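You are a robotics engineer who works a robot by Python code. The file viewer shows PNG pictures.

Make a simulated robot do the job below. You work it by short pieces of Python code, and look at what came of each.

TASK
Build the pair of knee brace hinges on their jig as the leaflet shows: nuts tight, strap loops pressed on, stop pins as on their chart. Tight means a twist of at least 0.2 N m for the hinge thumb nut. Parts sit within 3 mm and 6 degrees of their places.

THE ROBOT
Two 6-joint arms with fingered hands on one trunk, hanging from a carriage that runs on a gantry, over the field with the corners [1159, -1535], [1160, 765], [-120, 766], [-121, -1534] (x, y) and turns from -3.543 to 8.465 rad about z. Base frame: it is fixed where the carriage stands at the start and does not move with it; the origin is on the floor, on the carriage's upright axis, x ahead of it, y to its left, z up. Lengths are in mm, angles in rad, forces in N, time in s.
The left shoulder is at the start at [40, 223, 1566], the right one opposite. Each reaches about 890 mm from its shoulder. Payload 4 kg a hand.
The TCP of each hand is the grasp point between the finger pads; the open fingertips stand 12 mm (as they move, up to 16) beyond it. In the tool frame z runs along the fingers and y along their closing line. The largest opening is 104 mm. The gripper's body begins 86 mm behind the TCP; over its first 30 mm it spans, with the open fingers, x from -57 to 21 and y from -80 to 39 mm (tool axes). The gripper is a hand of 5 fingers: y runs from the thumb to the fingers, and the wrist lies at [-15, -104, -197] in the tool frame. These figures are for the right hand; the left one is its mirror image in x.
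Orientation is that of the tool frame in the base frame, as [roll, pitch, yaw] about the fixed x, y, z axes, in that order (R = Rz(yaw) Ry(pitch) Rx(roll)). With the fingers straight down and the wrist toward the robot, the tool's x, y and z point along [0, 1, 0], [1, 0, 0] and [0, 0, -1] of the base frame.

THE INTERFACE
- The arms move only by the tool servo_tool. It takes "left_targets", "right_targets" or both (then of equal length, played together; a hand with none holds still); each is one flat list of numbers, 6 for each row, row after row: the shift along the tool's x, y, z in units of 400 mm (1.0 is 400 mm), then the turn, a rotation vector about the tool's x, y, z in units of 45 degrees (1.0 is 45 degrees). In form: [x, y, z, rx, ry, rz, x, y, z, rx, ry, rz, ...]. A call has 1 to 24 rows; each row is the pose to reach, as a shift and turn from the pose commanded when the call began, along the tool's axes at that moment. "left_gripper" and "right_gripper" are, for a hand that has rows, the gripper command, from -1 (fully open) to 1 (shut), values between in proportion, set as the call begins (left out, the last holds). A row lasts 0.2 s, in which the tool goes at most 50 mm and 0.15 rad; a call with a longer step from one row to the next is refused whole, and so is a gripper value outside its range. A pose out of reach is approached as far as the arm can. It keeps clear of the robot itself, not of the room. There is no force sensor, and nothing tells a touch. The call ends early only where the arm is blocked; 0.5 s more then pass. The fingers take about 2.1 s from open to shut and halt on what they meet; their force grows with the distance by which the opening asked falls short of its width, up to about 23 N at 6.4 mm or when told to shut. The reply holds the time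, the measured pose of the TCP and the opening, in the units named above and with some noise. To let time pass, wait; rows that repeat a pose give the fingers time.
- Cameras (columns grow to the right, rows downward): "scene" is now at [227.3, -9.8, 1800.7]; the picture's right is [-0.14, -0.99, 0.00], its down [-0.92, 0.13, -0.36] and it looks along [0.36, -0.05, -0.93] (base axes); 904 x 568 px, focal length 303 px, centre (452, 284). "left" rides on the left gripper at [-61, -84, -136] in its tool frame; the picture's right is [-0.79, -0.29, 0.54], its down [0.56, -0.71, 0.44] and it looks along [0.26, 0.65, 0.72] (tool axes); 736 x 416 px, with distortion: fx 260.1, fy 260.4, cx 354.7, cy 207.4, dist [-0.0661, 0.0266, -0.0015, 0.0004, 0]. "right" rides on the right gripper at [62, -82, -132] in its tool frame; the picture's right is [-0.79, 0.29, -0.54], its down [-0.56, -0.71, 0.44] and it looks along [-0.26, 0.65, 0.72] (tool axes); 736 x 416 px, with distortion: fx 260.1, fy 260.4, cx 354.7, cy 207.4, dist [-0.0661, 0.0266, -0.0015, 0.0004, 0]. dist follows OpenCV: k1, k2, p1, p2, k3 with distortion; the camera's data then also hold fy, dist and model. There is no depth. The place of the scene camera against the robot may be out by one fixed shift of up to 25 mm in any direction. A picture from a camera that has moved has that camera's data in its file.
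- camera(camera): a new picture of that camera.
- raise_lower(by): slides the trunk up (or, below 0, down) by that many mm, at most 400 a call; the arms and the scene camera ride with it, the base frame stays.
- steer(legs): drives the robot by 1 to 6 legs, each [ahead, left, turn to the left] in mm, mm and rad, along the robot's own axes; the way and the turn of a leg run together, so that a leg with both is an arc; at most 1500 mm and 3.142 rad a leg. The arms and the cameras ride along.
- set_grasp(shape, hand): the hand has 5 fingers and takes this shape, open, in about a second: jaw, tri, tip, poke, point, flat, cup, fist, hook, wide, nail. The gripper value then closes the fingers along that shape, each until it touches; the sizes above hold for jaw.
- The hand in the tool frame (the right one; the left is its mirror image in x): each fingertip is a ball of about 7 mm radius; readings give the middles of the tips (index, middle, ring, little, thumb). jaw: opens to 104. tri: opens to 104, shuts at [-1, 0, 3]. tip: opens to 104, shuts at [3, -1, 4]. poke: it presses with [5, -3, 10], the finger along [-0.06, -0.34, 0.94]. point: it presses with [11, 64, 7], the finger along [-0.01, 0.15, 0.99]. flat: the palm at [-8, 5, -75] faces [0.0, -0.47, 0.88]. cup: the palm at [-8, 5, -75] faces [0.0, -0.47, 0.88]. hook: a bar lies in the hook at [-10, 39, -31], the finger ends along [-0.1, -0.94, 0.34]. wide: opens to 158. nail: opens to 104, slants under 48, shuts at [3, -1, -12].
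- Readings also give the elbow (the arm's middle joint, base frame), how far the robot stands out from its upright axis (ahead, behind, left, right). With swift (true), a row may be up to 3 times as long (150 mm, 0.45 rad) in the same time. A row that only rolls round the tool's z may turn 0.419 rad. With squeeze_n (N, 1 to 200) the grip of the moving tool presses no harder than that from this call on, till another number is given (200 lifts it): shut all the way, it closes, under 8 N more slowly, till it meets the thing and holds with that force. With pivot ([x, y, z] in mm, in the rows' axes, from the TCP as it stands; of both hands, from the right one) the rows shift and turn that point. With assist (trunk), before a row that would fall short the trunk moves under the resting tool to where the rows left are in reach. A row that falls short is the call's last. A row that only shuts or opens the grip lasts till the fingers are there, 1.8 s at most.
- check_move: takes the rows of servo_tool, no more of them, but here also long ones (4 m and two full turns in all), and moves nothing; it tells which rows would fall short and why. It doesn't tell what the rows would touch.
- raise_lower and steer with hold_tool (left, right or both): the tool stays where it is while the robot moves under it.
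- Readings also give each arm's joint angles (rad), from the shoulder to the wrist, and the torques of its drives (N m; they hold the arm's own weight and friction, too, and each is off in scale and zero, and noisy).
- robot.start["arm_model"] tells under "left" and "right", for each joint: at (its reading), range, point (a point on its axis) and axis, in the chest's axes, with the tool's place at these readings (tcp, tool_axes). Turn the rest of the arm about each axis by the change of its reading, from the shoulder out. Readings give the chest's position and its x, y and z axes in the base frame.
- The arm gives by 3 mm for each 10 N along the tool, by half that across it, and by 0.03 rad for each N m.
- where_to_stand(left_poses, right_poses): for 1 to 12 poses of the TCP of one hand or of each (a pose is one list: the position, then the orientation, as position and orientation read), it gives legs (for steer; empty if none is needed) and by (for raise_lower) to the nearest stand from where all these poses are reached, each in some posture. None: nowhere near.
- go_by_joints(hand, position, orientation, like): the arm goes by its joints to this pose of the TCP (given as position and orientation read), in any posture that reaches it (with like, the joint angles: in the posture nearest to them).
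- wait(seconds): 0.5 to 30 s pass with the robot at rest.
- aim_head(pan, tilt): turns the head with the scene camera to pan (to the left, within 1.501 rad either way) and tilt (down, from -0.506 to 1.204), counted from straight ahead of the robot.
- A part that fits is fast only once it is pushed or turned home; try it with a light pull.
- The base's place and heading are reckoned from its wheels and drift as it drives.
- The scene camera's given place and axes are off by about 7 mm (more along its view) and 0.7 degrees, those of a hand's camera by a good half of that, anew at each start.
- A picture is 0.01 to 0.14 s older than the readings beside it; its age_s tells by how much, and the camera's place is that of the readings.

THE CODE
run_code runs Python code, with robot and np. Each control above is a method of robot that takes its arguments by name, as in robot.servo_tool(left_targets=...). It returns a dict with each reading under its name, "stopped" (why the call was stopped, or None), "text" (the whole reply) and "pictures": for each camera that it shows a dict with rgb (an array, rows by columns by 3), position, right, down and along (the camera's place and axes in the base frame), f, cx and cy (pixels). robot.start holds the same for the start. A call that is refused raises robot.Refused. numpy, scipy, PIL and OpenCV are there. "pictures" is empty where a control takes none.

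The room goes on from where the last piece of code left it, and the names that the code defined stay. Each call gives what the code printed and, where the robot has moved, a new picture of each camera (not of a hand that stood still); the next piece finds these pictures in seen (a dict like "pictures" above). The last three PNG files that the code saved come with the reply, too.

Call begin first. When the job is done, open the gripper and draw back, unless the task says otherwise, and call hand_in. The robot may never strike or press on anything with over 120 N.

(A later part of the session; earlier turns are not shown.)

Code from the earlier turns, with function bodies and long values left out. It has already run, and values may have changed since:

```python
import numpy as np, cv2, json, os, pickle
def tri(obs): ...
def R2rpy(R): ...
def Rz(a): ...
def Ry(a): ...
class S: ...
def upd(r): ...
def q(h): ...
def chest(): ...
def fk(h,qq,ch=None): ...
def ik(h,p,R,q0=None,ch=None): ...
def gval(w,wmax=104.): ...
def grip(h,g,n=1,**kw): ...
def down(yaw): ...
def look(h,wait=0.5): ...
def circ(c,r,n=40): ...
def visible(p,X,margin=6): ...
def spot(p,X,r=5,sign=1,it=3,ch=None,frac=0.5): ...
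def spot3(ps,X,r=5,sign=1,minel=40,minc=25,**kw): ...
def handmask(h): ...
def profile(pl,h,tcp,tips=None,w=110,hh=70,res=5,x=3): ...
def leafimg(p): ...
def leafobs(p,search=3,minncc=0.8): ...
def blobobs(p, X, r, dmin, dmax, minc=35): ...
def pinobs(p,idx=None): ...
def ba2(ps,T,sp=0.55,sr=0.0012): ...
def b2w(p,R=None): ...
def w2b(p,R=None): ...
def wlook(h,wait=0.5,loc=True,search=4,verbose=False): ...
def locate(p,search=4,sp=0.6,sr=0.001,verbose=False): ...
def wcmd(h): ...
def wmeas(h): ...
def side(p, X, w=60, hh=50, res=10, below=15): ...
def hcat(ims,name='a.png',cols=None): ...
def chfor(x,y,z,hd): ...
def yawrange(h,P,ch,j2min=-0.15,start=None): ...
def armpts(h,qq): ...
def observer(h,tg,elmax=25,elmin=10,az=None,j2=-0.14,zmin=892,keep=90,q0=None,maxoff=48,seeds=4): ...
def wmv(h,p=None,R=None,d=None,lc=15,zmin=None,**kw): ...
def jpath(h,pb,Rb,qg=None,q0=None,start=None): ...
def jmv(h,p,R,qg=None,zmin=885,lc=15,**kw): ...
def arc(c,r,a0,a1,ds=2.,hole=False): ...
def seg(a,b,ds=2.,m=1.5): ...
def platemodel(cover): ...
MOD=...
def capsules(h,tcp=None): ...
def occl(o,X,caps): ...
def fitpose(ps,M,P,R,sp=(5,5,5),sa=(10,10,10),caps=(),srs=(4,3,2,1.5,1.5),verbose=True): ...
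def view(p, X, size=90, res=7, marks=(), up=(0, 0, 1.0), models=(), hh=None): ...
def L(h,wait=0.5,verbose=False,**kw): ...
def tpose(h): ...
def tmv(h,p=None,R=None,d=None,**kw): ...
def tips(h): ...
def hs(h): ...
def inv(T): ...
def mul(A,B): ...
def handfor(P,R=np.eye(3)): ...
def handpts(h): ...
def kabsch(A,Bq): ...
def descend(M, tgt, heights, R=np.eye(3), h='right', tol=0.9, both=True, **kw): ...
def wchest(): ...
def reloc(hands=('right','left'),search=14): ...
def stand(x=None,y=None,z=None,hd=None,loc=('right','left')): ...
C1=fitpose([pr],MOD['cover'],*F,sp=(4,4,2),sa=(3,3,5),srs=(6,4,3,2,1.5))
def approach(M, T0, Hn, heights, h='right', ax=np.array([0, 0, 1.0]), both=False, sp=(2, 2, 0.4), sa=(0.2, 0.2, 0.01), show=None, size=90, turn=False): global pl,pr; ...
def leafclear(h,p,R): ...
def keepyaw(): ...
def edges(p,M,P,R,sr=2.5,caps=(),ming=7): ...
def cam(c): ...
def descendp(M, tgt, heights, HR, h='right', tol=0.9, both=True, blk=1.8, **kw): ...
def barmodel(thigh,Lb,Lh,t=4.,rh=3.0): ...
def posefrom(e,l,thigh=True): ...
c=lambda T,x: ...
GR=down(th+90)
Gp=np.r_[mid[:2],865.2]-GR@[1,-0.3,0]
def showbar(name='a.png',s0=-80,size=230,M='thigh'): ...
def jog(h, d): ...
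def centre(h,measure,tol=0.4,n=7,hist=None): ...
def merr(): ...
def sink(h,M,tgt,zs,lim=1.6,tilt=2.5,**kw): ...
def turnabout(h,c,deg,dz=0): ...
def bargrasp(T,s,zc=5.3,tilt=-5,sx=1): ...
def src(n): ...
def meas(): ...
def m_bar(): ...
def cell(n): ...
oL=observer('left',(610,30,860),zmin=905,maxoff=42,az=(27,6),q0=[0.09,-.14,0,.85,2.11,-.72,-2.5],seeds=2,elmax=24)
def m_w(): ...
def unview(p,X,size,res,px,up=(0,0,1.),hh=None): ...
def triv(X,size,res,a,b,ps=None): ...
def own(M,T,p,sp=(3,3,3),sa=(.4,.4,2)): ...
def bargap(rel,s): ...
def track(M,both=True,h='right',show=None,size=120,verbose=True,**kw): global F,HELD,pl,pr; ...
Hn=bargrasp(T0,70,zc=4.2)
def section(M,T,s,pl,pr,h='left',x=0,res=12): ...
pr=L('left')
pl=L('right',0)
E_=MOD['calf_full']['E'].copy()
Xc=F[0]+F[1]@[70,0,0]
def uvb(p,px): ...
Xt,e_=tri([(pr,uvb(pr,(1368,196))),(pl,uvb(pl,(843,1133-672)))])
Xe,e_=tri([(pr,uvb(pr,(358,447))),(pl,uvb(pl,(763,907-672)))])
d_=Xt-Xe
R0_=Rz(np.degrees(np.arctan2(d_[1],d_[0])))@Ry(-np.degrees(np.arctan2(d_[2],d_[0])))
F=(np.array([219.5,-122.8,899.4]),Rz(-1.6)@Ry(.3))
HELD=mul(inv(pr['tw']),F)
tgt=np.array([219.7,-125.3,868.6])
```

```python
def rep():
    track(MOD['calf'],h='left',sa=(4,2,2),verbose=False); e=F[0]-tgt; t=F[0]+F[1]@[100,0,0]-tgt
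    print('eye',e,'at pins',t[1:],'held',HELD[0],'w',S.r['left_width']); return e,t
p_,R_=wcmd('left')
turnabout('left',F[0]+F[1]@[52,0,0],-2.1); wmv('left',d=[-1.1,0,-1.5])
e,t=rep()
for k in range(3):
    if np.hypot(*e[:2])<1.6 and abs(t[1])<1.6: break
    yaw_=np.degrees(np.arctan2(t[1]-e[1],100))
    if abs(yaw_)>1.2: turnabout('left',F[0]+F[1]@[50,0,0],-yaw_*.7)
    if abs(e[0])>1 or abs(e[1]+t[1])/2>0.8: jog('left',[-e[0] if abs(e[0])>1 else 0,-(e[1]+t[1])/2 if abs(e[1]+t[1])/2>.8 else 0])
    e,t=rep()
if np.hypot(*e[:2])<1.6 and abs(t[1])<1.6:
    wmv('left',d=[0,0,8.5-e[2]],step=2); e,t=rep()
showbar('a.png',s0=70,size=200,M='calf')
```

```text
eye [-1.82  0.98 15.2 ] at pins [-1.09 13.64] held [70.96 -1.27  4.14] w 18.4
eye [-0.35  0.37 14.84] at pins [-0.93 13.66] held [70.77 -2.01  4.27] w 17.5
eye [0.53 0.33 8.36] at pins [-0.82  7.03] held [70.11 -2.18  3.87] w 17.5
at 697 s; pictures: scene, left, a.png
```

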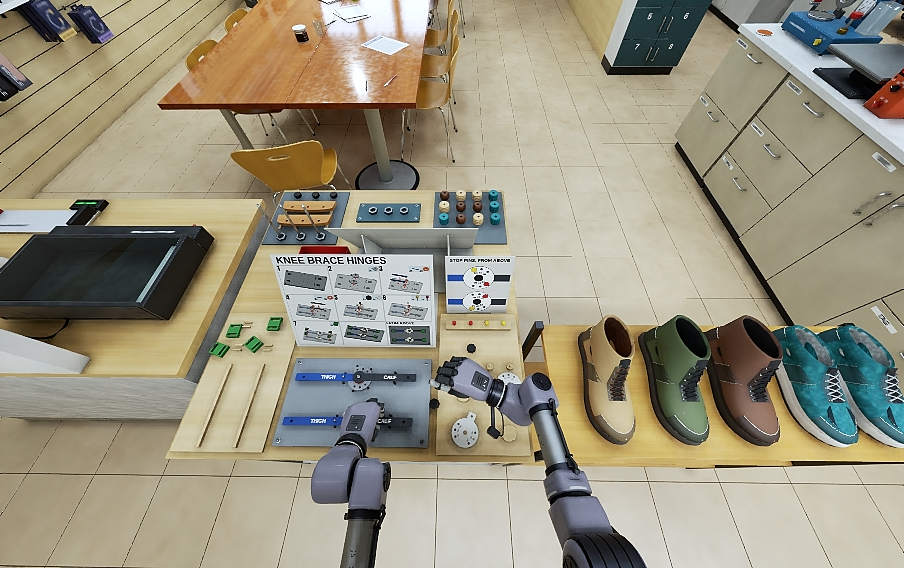

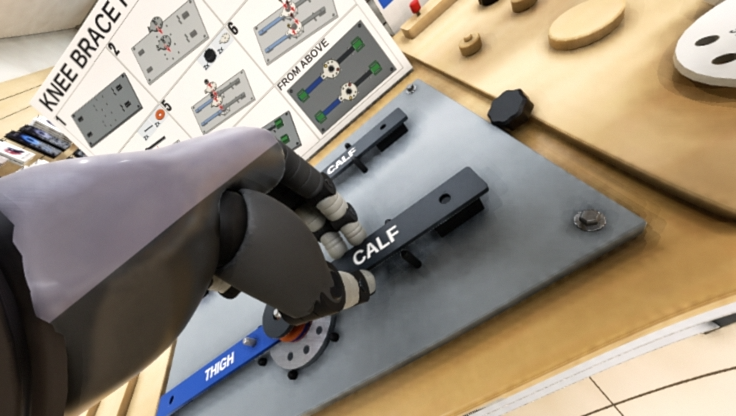

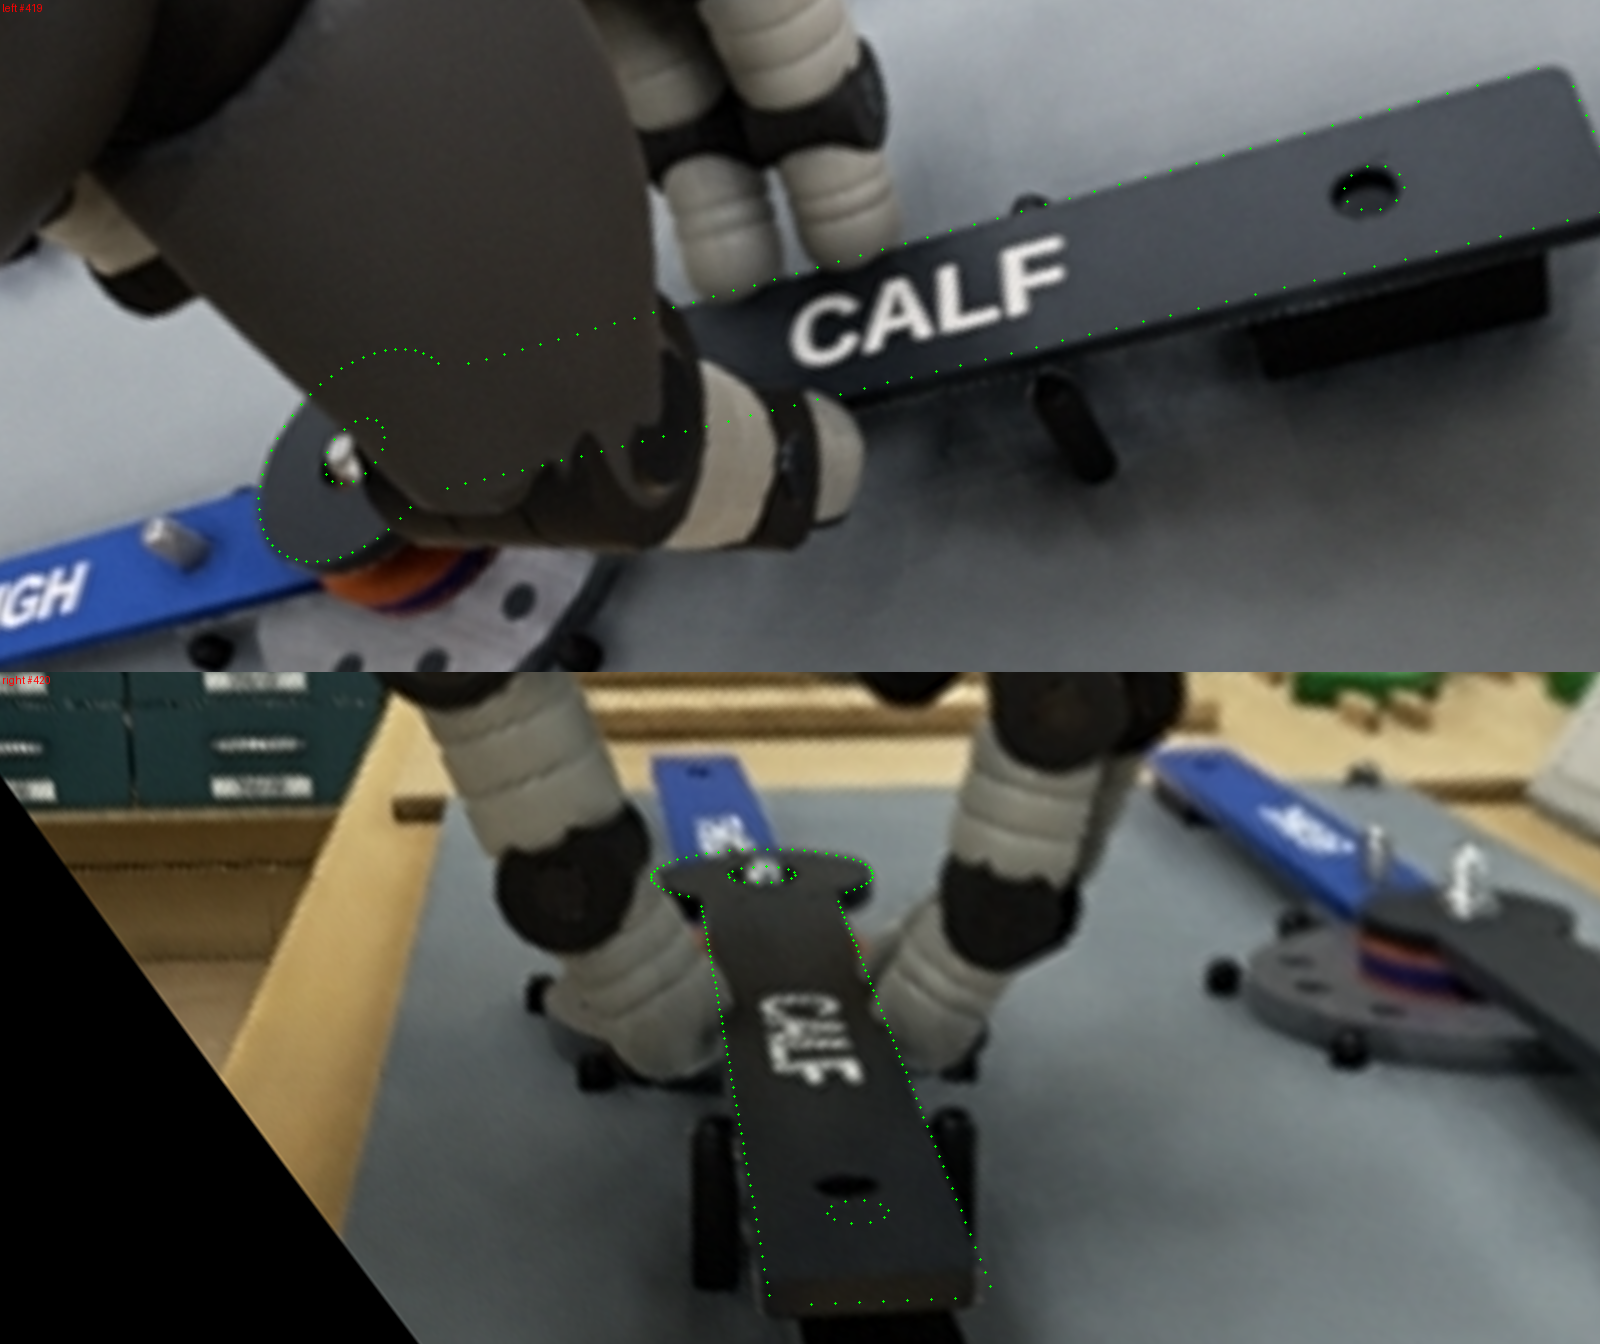

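```python
wmv('left',d=[0,0,-4.5],step=1.5); e,t=rep()
wmv('left',d=[0,0,-min(max(e[2],t[2]+1.5)-0.2,4.5)],step=1.5); e,t=rep()
i1=[view(p,tgt+[60,0,0],200,8,hh=84,up=(0,1.,0) if p is pr else (0,0,1.)) for p in (pr,pl)]
if max(e[2],t[2])<2:
    grip('left',gval(24),n=3); grip('left',gval(32),n=3); S.poly=None
    wmv('left',d=[0,0,30],step=6); wmv('left',[200,-150,925],down(90),step=20)
    pr=L('left'); pl=L('right',0)
    F=fitpose([pr,pl],MOD['calf'],tgt,np.eye(3),sp=(2,2,3),sa=(3,3,2),srs=(4,3,2,1.5,1.5)); CAN=F
showbar('a.png',s0=60,size=220,M='calf')
```

```text
eye [0.97 0.35 4.27] at pins [0.55 3.29] held [69.96 -3.06  4.2 ] w 17.5
eye [1.1  0.48 0.2 ] at pins [ 2.14 -2.45] held [69.47 -3.79  7.85] w 15.6
fit P [ 219.27 -124.38  867.83] tilt/yaw [-0.3   1.89  0.57] sd [0.14 0.08 0.1  0.4  0.11 0.06] n [117, 100] med 0.23
at 708 s; pictures: scene, right, left, a.png
```

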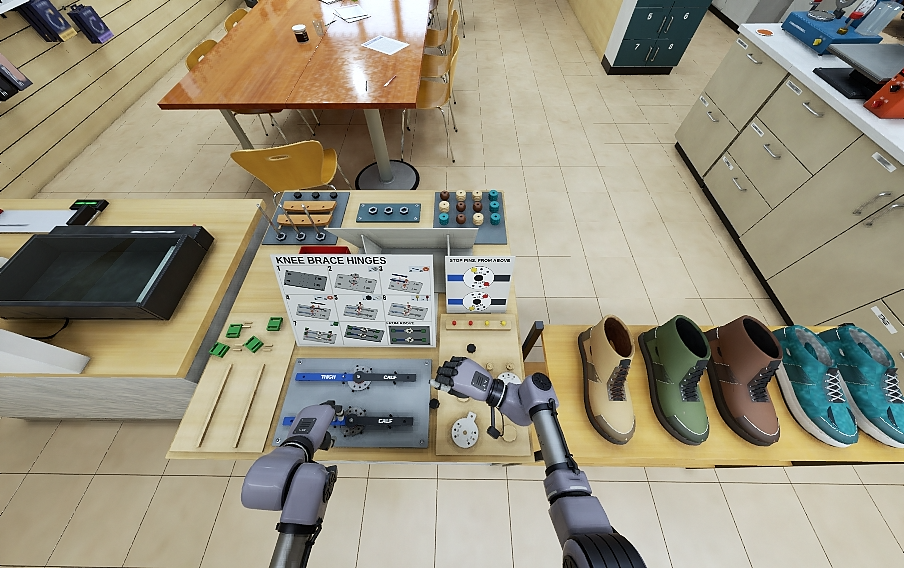

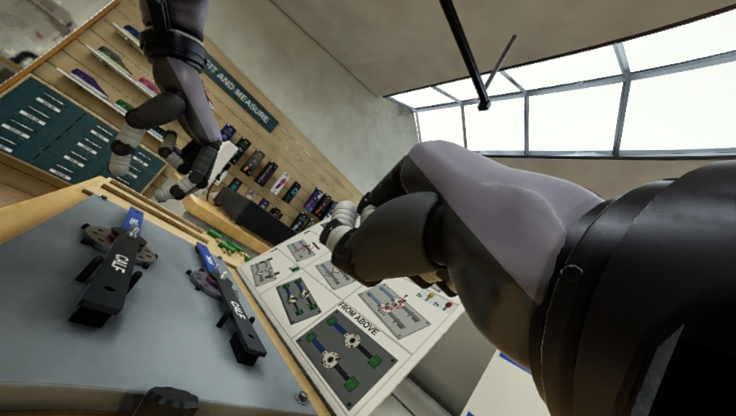

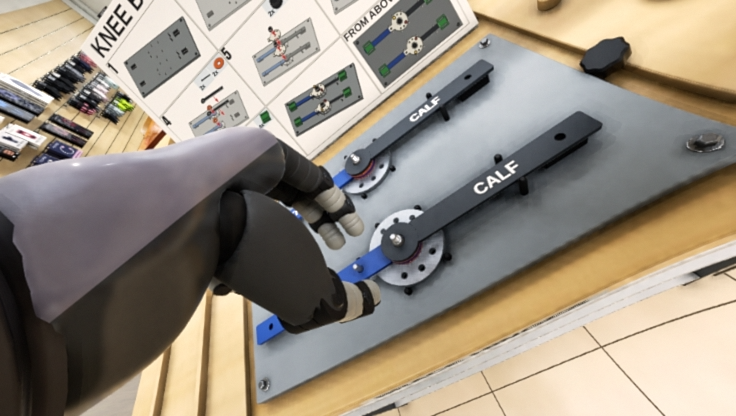

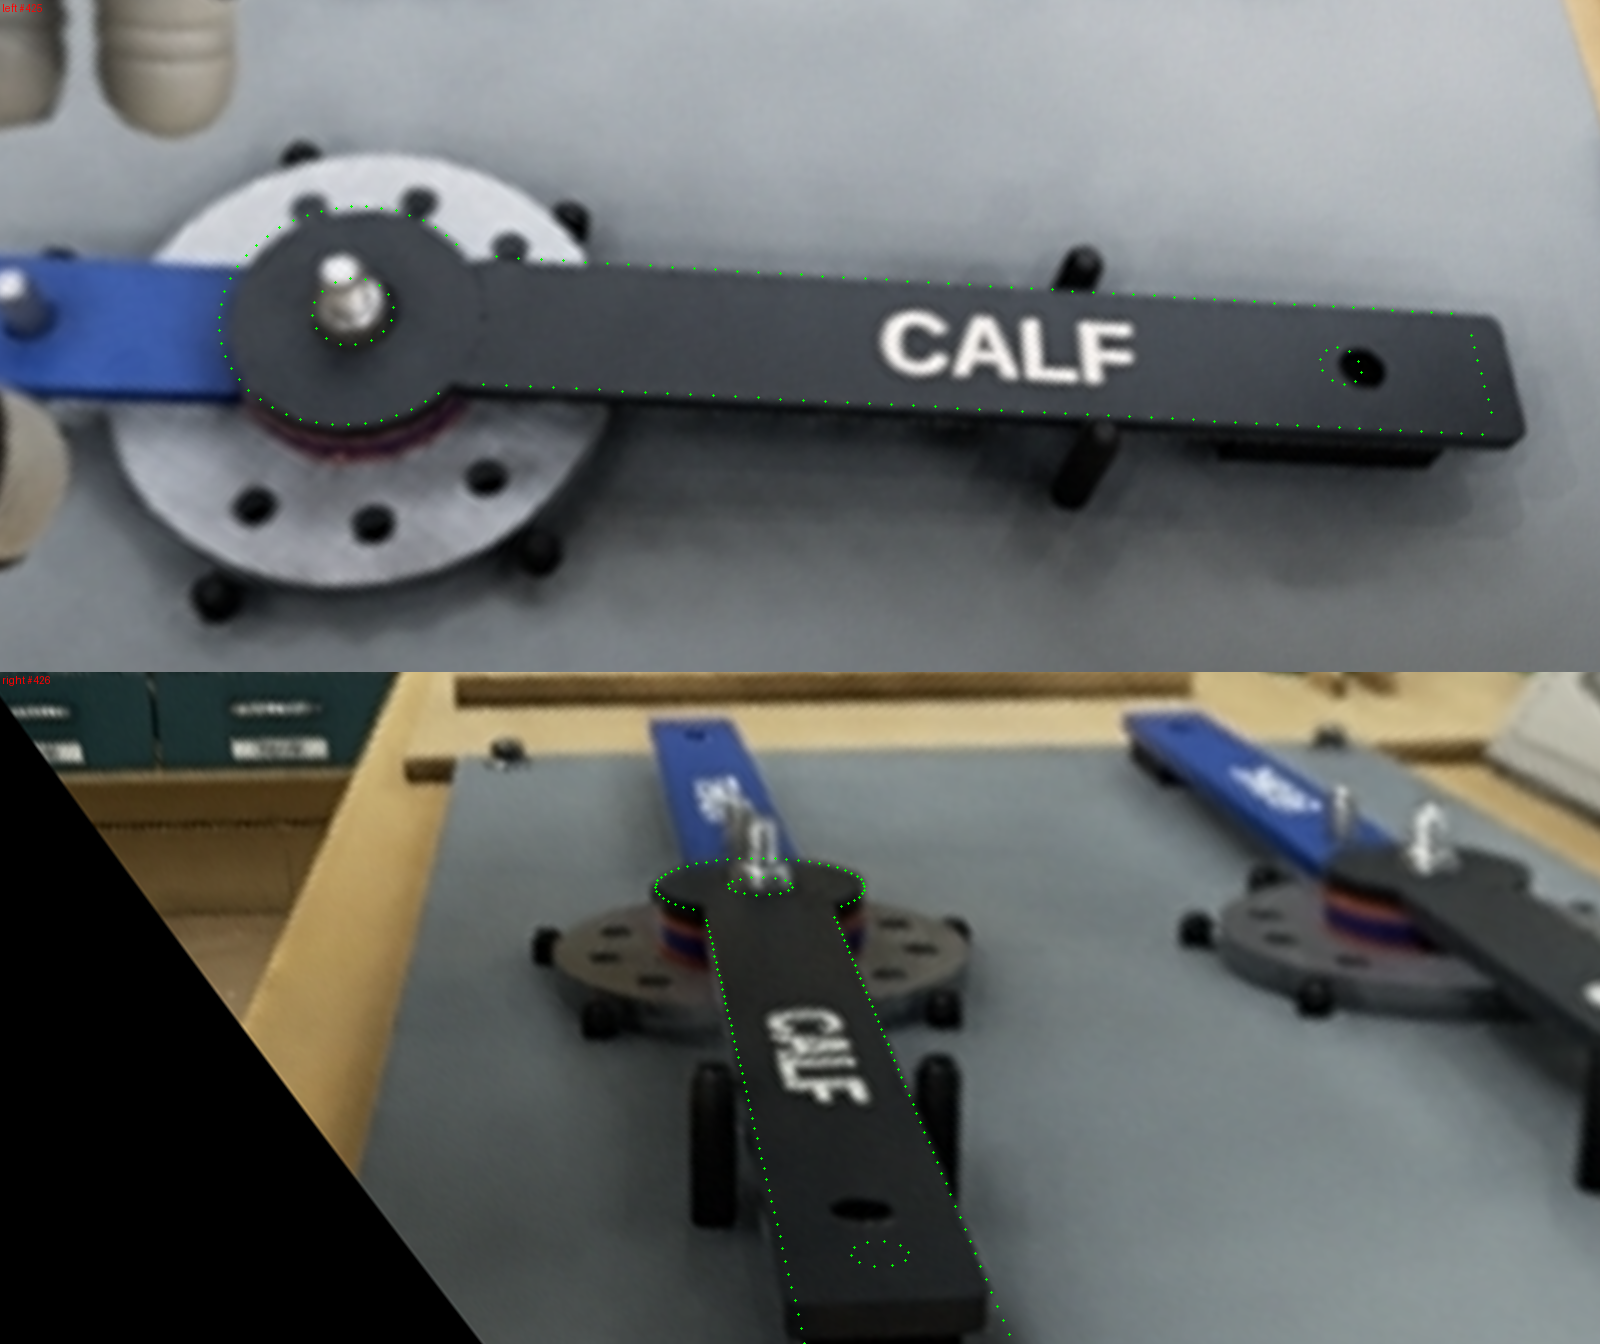

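```python
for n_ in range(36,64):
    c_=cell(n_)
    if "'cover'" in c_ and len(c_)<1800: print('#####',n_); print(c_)
print(C1[0],np.degrees(R2rpy(C1[1])))
cb_,Cb_=chest()
for sx,sy in [(27,-490),(150,-490),(200,-520),(250,-490),(300,-460)]:
    ch_=(w2b([sx,sy,1490]),Cb_); print(sx,sy,[yawrange('right',w2b(P_),ch_) for P_ in [(514,-149.5,864),(637,-26,862),(432,-80,862),(535,76,858)]])
```

```text
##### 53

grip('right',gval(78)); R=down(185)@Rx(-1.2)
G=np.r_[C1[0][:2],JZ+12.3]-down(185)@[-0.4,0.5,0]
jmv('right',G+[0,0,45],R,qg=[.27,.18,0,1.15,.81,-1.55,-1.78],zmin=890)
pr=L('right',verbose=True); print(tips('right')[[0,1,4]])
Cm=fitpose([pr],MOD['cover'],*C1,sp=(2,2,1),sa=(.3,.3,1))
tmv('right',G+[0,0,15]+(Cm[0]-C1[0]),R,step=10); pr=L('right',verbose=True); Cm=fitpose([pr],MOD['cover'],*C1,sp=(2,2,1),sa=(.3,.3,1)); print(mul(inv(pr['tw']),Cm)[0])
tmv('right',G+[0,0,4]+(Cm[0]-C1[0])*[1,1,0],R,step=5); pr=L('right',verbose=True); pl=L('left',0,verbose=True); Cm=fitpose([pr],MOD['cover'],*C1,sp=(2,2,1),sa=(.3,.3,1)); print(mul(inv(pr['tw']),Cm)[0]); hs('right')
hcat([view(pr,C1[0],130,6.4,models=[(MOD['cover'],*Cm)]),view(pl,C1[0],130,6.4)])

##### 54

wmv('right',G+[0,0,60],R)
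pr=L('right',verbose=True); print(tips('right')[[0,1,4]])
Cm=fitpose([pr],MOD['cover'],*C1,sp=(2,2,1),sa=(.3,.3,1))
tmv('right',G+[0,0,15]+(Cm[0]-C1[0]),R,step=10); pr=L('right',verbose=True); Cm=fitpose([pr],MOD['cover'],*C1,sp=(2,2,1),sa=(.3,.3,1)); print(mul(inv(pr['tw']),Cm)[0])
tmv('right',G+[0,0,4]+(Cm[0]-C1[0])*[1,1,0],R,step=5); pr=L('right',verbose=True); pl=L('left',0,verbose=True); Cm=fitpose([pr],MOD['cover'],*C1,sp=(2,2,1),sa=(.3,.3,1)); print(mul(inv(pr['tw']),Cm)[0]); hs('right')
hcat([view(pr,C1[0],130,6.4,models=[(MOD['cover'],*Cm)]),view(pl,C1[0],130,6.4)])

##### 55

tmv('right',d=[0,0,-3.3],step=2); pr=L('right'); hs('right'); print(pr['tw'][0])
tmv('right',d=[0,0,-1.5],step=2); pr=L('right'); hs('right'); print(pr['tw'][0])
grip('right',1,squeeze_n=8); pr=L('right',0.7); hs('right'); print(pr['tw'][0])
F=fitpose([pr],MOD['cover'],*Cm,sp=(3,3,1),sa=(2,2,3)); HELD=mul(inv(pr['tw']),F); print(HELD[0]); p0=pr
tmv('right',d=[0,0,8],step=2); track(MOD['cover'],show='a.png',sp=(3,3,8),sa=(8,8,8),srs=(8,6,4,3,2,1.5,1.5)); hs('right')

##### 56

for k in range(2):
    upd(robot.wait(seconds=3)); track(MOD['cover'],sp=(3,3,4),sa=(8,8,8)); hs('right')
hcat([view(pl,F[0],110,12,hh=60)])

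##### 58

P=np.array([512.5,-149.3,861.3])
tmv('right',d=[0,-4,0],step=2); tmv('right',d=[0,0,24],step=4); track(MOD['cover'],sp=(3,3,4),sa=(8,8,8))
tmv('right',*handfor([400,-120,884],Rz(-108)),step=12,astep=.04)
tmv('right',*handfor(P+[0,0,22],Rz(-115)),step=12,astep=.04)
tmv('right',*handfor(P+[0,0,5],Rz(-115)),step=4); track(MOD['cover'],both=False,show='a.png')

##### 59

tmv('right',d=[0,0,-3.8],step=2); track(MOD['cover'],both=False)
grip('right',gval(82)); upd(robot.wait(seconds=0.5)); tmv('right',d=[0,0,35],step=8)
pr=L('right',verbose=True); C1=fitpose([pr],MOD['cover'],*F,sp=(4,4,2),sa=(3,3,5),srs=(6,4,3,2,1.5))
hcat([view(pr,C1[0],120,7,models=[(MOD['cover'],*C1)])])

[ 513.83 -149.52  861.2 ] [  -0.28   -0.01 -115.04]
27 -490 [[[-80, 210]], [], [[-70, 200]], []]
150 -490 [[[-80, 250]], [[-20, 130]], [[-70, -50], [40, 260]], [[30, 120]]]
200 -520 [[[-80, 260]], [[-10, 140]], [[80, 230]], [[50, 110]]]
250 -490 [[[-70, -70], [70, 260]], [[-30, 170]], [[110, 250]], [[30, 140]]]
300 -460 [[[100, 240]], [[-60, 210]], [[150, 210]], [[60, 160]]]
at 708 s; pictures: none, as the robot has not moved
```

```python
wmv('left',d=[0,20,45]); wmv('right',d=[0,0,20])
upd(robot.set_grasp(shape='fist',hand='left'))
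stand(250,-490,1490,loc=None)
jmv('right',[510,-130,975],down(90),qg=[-.1,0,0,1.9,.1,-1.2,-.2],zmin=895)
upd(robot.set_grasp(shape='tri',hand='right')); grip('right',gval(80))
oL=observer('left',(443,-40,870),zmin=900,maxoff=42,az=(27,3),q0=[0.13,-.14,0,1.09,1.86,-1.01,-2.14],seeds=1,elmax=24)
wmv('left',d=[0,30,20])
jmv('left',oL[0]+[-5,-10,35],oL[1],qg=[0.13,-.14,0,1.09,1.86,-1.01,-2.14],zmin=895); wmv('left',*oL,step=15)
stand(30,-490,1490)
Hn=(np.array([-0.6,0.5,1.3]),down(120).T)
Gp,GR=mul(C1,inv(Hn)); print(Gp,np.degrees(R2rpy(GR)),ik('right',*w2b(Gp,GR),q0=[.2,.3,0,1.5,-.5,-1,1.3]))
```

```text
stand [ 244.84 -490.12 1489.23] hd 89.89
Traceback (most recent call last):
  File "code138", line 4, in <module>
    jmv('right',[510,-130,975],down(90),qg=[-.1,0,0,1.9,.1,-1.2,-.2],zmin=895)
    ~~~^^^^^^^^^^^^^^^^^^^^^^^^^^^^^^^^^^^^^^^^^^^^^^^^^^^^^^^^^^^^^^^^^^^^^^^
RuntimeError: z clearance 888
at 714 s; pictures: scene, right, left
```

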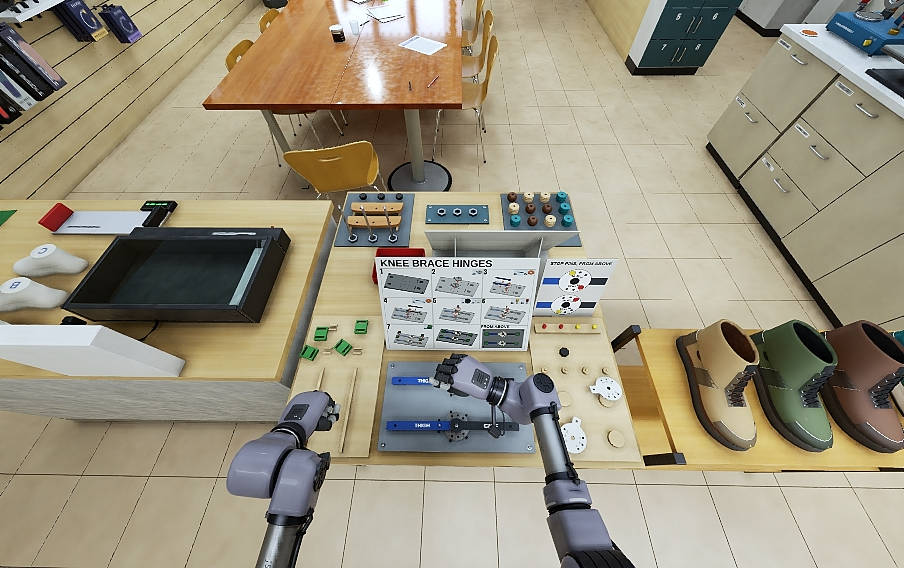

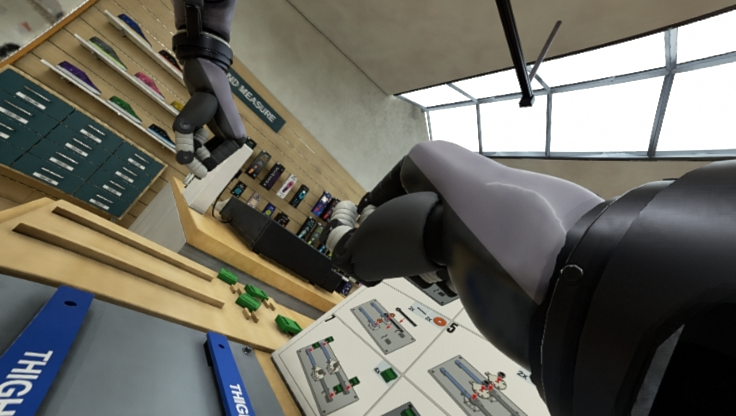

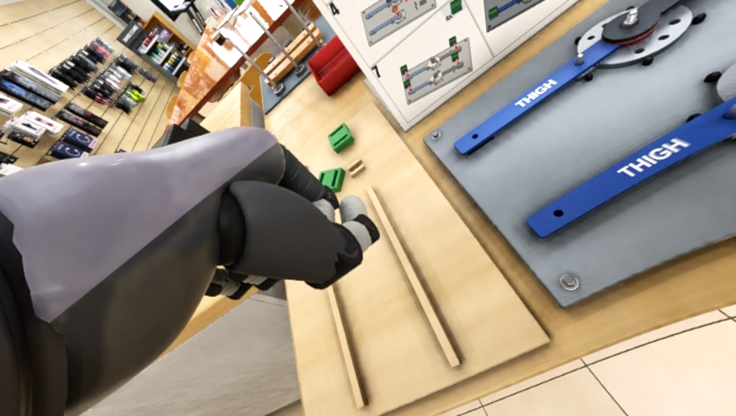

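```python
lib21=r'''
def swing(h,p,R,qg,zmin=900):
    # go by joints, lifting the start and the end as far as the clearance needs
    p=np.array(p,float); p0,R0=wcmd(h); qa=ik(h,*w2b(p0,R0))[0]; last=None
    for up in (0,20,40,60,80,100):
        qa_,e0=ik(h,*w2b(p0+[0,0,up],R0),q0=qa); qb_,e1=ik(h,*w2b(p+[0,0,up],R),q0=qg)
        if max(e0,e1)>1: continue
        zs=[];lc=[]
        for s in np.linspace(0,1,25):
            pp,RR=b2w(*fk(h,qa_+(qb_-qa_)*s)); zs.append((pp+handpts(h)@RR.T)[:,2].min()); lc.append(leafclear(h,pp,RR))
        last=(up,min(zs),min(lc),qa_[1],qb_[1])
        if min(zs)>=min(zmin,zs[0]-1,zs[-1]-1) and min(zs)>=zmin-8 and min(lc)>18: break
    else: raise RuntimeError('no swing %s'%(last,))
    print('swing',h,np.round(last,2))
    if up: wmv(h,d=[0,0,up])
    jmv(h,p+[0,0,up],R,qg=qg,zmin=zmin-10)
    if up: wmv(h,p,R,step=15)
QDOWN=[-.1,0,0,1.9,.1,-1.2,-.2]; QOBS={'left':[0.13,-.14,0,1.09,1.86,-1.01,-2.14],'right':[0.17,-.14,0,1.08,1.78,-1.08,-2.06]}
'''
open('lib21.py','w').write(lib21); exec(lib21)
swing('right',[520,-120,975],down(90),QDOWN)
upd(robot.set_grasp(shape='tri',hand='right')); grip('right',gval(80))
oL=observer('left',(435,-40,870),zmin=900,maxoff=42,az=(27,3),j2=-.12,q0=QOBS['left'],seeds=1,elmax=24)
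swing('left',*oL,QOBS['left'])
stand(30,-490,1490)
Hn=(np.array([-0.6,0.5,1.3]),down(120).T)
Gp,GR=mul(C1,inv(Hn)); print(Gp,np.degrees(R2rpy(GR)),ik('right',*w2b(Gp,GR),q0=[.2,.3,0,1.5,-.5,-1,1.3]))
```

```text
swing right [ 20.   903.61 121.83  -0.17   0.02]
observer left p [298.3    1.06 969.63] d 260 px 583 273 el 19 az 24 cost 193 zmin 900 x range 13.0 323.0 q [ 0.12 -0.12  0.    1.11  1.88 -1.01 -2.13]
swing left [ 40.   909.45 110.01   0.24  -0.15]
stand [  31.14 -490.62 1488.93] hd 89.82
  reloc right n 71 med 0.04 dp [-0.44  0.82  0.46] [-0.06  0.04  0.11]
  reloc left n 52 med 0.05 dp [ 0.41 -0.65  0.81] [-0.03  0.05 -0.02]
  WB yaw -0.06 shift at the jig [-0.08  0.43  0.07] chest [  31.46 -490.66 1489.57]
[ 513.29 -148.97  862.51] [-179.75   -0.13   94.96] (array([-0.13,  0.24,  0.  ,  1.35, -0.43, -1.21,  1.67]), 1.2555373482876384e-13)
at 729 s; pictures: scene, right, left
```

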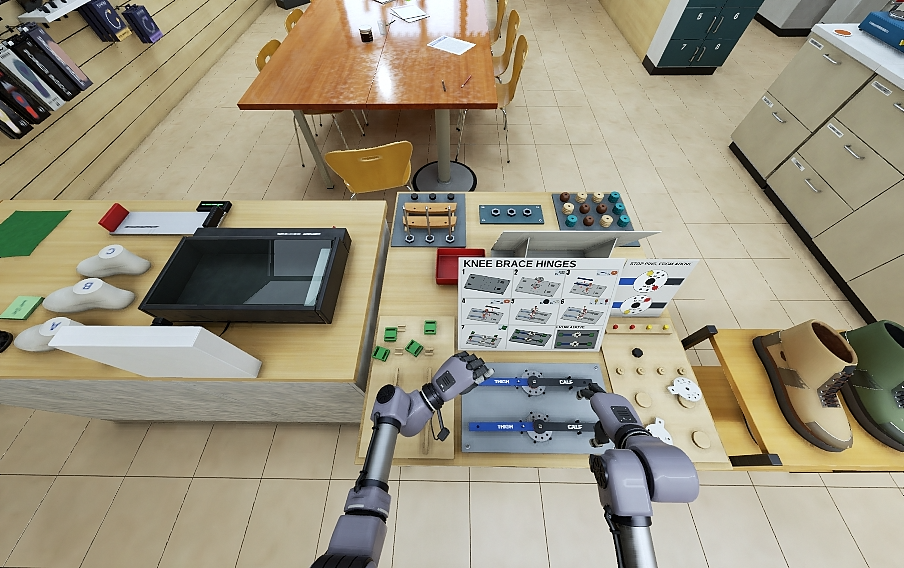

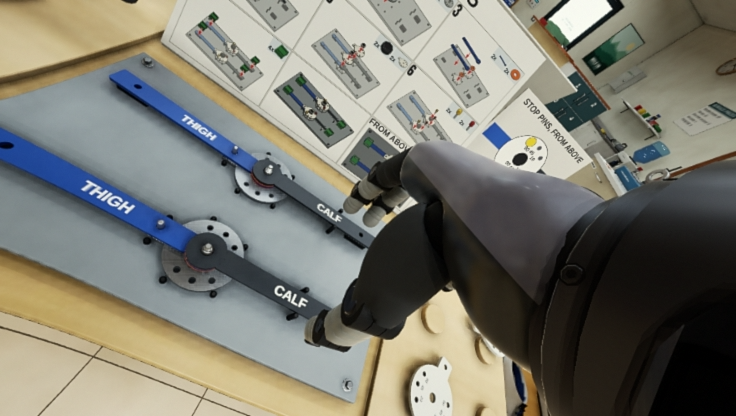

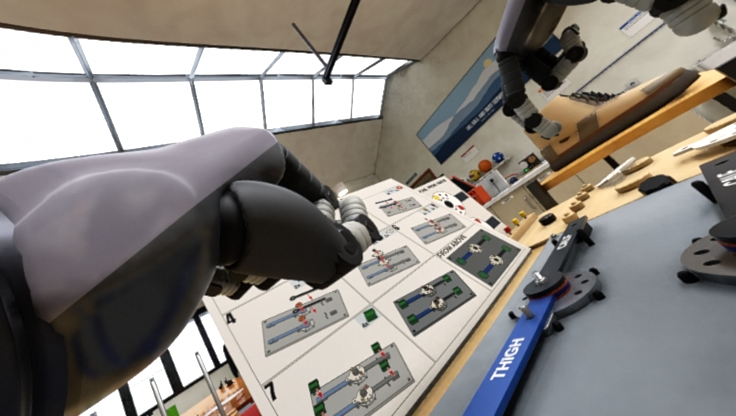

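```python
C1=(C1[0],Rz(-115.04))
Gp,GR=mul(C1,inv(Hn))
wmv('right',Gp+[0,0,70],GR,step=30,astep=.14); print(q('right'))
T=approach(MOD['cover'],C1,Hn,[45,18,6],both=True,show='a.png',size=130,sp=(2,2,.3),sa=(.2,.2,1))
```

```text
[-0.17  0.3   0.    1.62 -0.36 -1.42  1.59]
  z 45 part [ 515.33 -150.31  861.21] [   0.37   -0.02 -114.99] in hand [-3.29  1.16 46.35] err [-2.69  0.66  0.05] off [0.46 1.77 0.06] lm 0 tq [ 4.89  7.23 -0.12]
  z 18 part [ 514.73 -150.88  861.33] [   0.48   -0.02 -115.09] in hand [ 0.13  0.95 20.73] err [0.73 0.45 1.43] off [-0.39  0.43  1.61] lm 0 tq [ 5.19  6.91 -0.1 ]
  z 6 part [ 515.06 -151.32  861.07] [   0.2    -0.11 -114.96] in hand [-0.51 -0.04  5.69] err [ 0.09 -0.54 -1.61] off [ 0.45 -0.04 -0.25] lm 0 tq [ 5.31  6.81 -0.18]
at 736 s; pictures: scene, right, a.png
```

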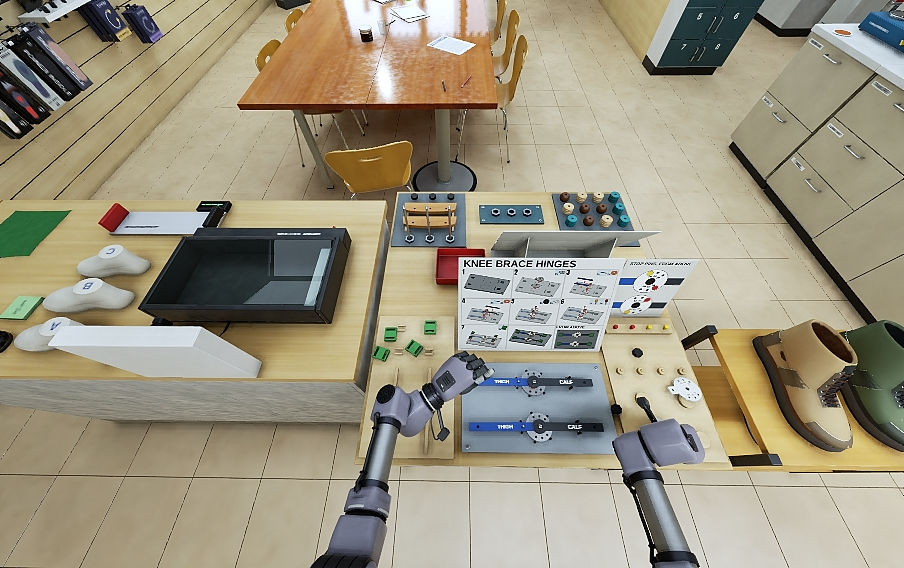

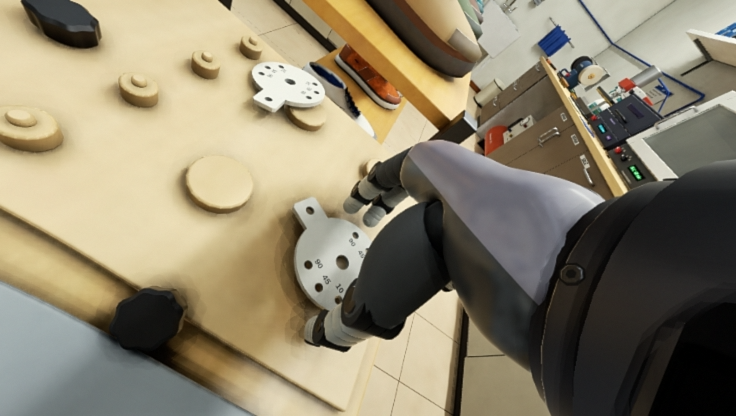

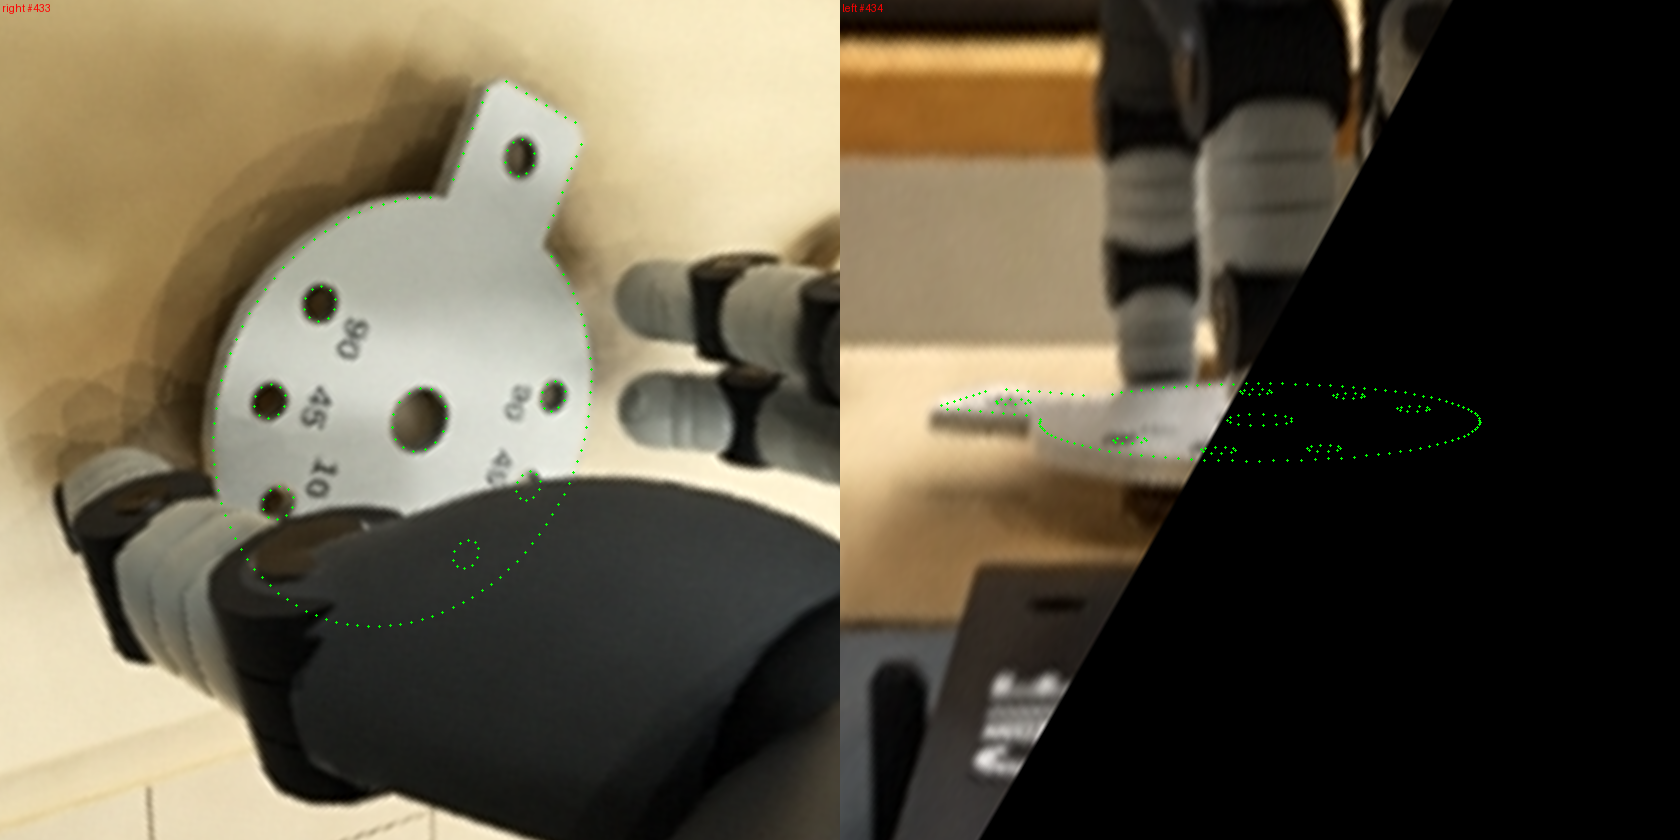

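```python
for k in range(2):
    pr=L('right',0.5); T1,rel=own(MOD['cover'],T,pr,sa=(.4,.4,1)); print(rel[0],wcmd('right')[0],pr['tw'][0])
wmv('right',d=[0,0,-4.8],step=2)
for k in range(2):
    pr=L('right',0.5); T1,rel=own(MOD['cover'],T,pr,sa=(.4,.4,1)); print(rel[0],wcmd('right')[0],pr['tw'][0])
hs('right')
```

```text
fit P [ 514.79 -151.3   861.37] tilt/yaw [   0.06   -0.16 -114.95] sd [0.2  0.09 0.34 0.24 0.24 0.15] n [164] med 0.15
[-0.37 -0.29  5.3 ] [ 514.58 -150.76  867.02] [ 515.03 -150.9   866.67]
fit P [ 514.76 -151.24  861.53] tilt/yaw [   0.02   -0.15 -114.94] sd [0.2  0.09 0.35 0.24 0.24 0.15] n [163] med 0.16
[-0.41 -0.32  5.24] [ 514.58 -150.76  867.02] [ 515.03 -150.8   866.77]
fit P [ 513.79 -149.05  862.44] tilt/yaw [   0.11    0.02 -114.91] sd [0.2  0.09 0.34 0.23 0.24 0.15] n [160] med 0.15
[-0.42  0.71  1.53] [ 514.58 -150.76  862.22] [ 513.04 -148.69  863.97]
fit P [ 513.83 -149.    862.38] tilt/yaw [   0.16    0.   -114.92] sd [0.2  0.09 0.34 0.23 0.24 0.15] n [161] med 0.16
[-0.37  0.76  1.59] [ 514.58 -150.76  862.22] [ 513.04 -148.69  863.97]
right t 739.3 meas-cmd [-1.54  2.07  1.75] [-0.01  0.08  0.15] w 77.3 tq [ 5.64  6.33  6.65 -1.25 -0.14 -0.04] tips [[10.4, 47.1, 3.6], [-9.7, 46.8, 3.5], [0.0, -47.6, 1.7]]
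at 739 s; pictures: scene, right
```

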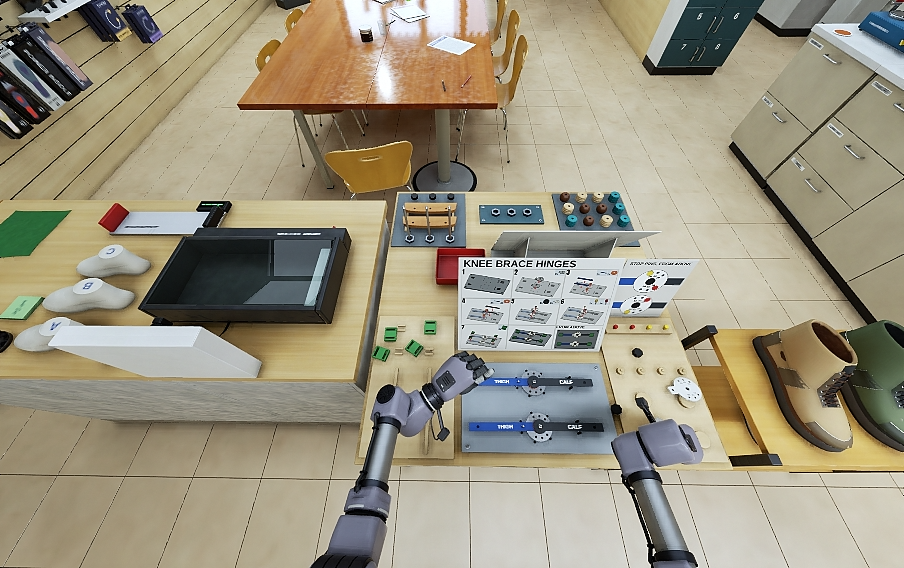

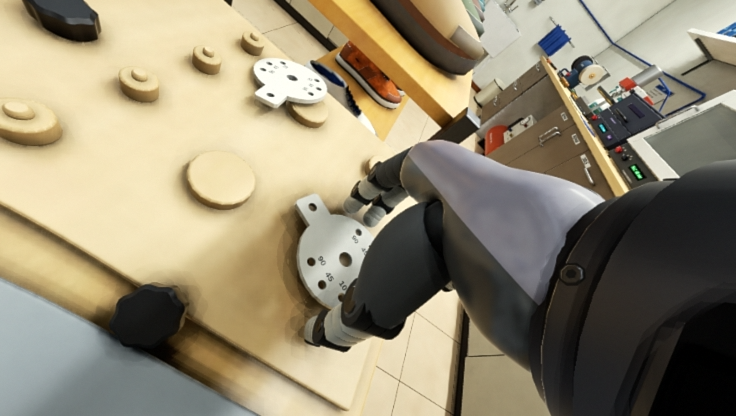

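```python
wmv('right',d=[0,0,-1.3]); pr=L('right',0.5); T1,rel=own(MOD['cover'],T,pr,sa=(.4,.4,1)); print(rel[0]); HELD=rel
grip('right',gval(70),squeeze_n=8); grip('right',gval(58),squeeze_n=8); upd(robot.wait(seconds=0.6))
track(MOD['cover'],both=False,sa=(3,3,3)); hs('right')
wmv('right',d=[0,0,10],step=2); track(MOD['cover'],both=False,sp=(3,3,3),sa=(5,5,5),srs=(6,4,3,2,1.5,1.5),show='a.png'); hs('right')
upd(robot.wait(seconds=2)); track(MOD['cover'],both=False)
```

```text
fit P [ 515.18 -149.83  861.86] tilt/yaw [   0.1     0.04 -114.87] sd [0.21 0.09 0.34 0.23 0.24 0.15] n [162] med 0.16
[-0.4   0.71  0.51]
fit P [ 515.61 -150.15  861.9 ] tilt/yaw [   0.22   -0.22 -114.03] sd [0.28 0.11 0.44 0.3  0.36 0.2 ] n [132] med 0.15
   held [-0.76  1.11  0.37] off [-0.14  1.26  1.35] lm [0] w 61.0 tq [ 5.51  6.    6.37 -1.17 -0.17 -0.05]
right t 743.2 meas-cmd [-0.14  1.26  1.35] [-0.01  0.08  0.15] w 61.0 tq [ 5.51  6.    6.37 -1.17 -0.17 -0.05] tips [[8.1, 39.8, 3.8], [-9.8, 39.7, 4.0], [0.0, -37.5, 2.5]]
fit P [ 514.97 -151.39  869.49] tilt/yaw [   0.84   -0.44 -114.71] sd [0.31 0.12 0.51 0.36 0.4  0.22] n [126] med 0.17
   held [-0.39  1.    0.77] off [-0.65 -0.34 -0.65] lm [0] w 62.0 tq [ 5.8   5.67  6.73 -1.23 -0.13 -0.06]
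right t 745.2 meas-cmd [-0.65 -0.34 -0.65] [-0.01  0.08  0.15] w 62.0 tq [ 5.8   5.67  6.73 -1.23 -0.13 -0.06] tips [[8.1, 39.8, 3.8], [-9.8, 39.7, 4.0], [0.8, -38.8, 3.4]]
fit P [ 515.39 -151.85  869.28] tilt/yaw [   0.03    0.6  -113.94] sd [0.3  0.12 0.48 0.36 0.4  0.22] n [124] med 0.17
   held [-0.98  1.37  0.99] off [-0.65 -0.24 -0.65] lm [0] w 62.0 tq [ 5.49  6.17  6.65 -1.24 -0.13 -0.12]
at 748 s; pictures: scene, right, a.png
```

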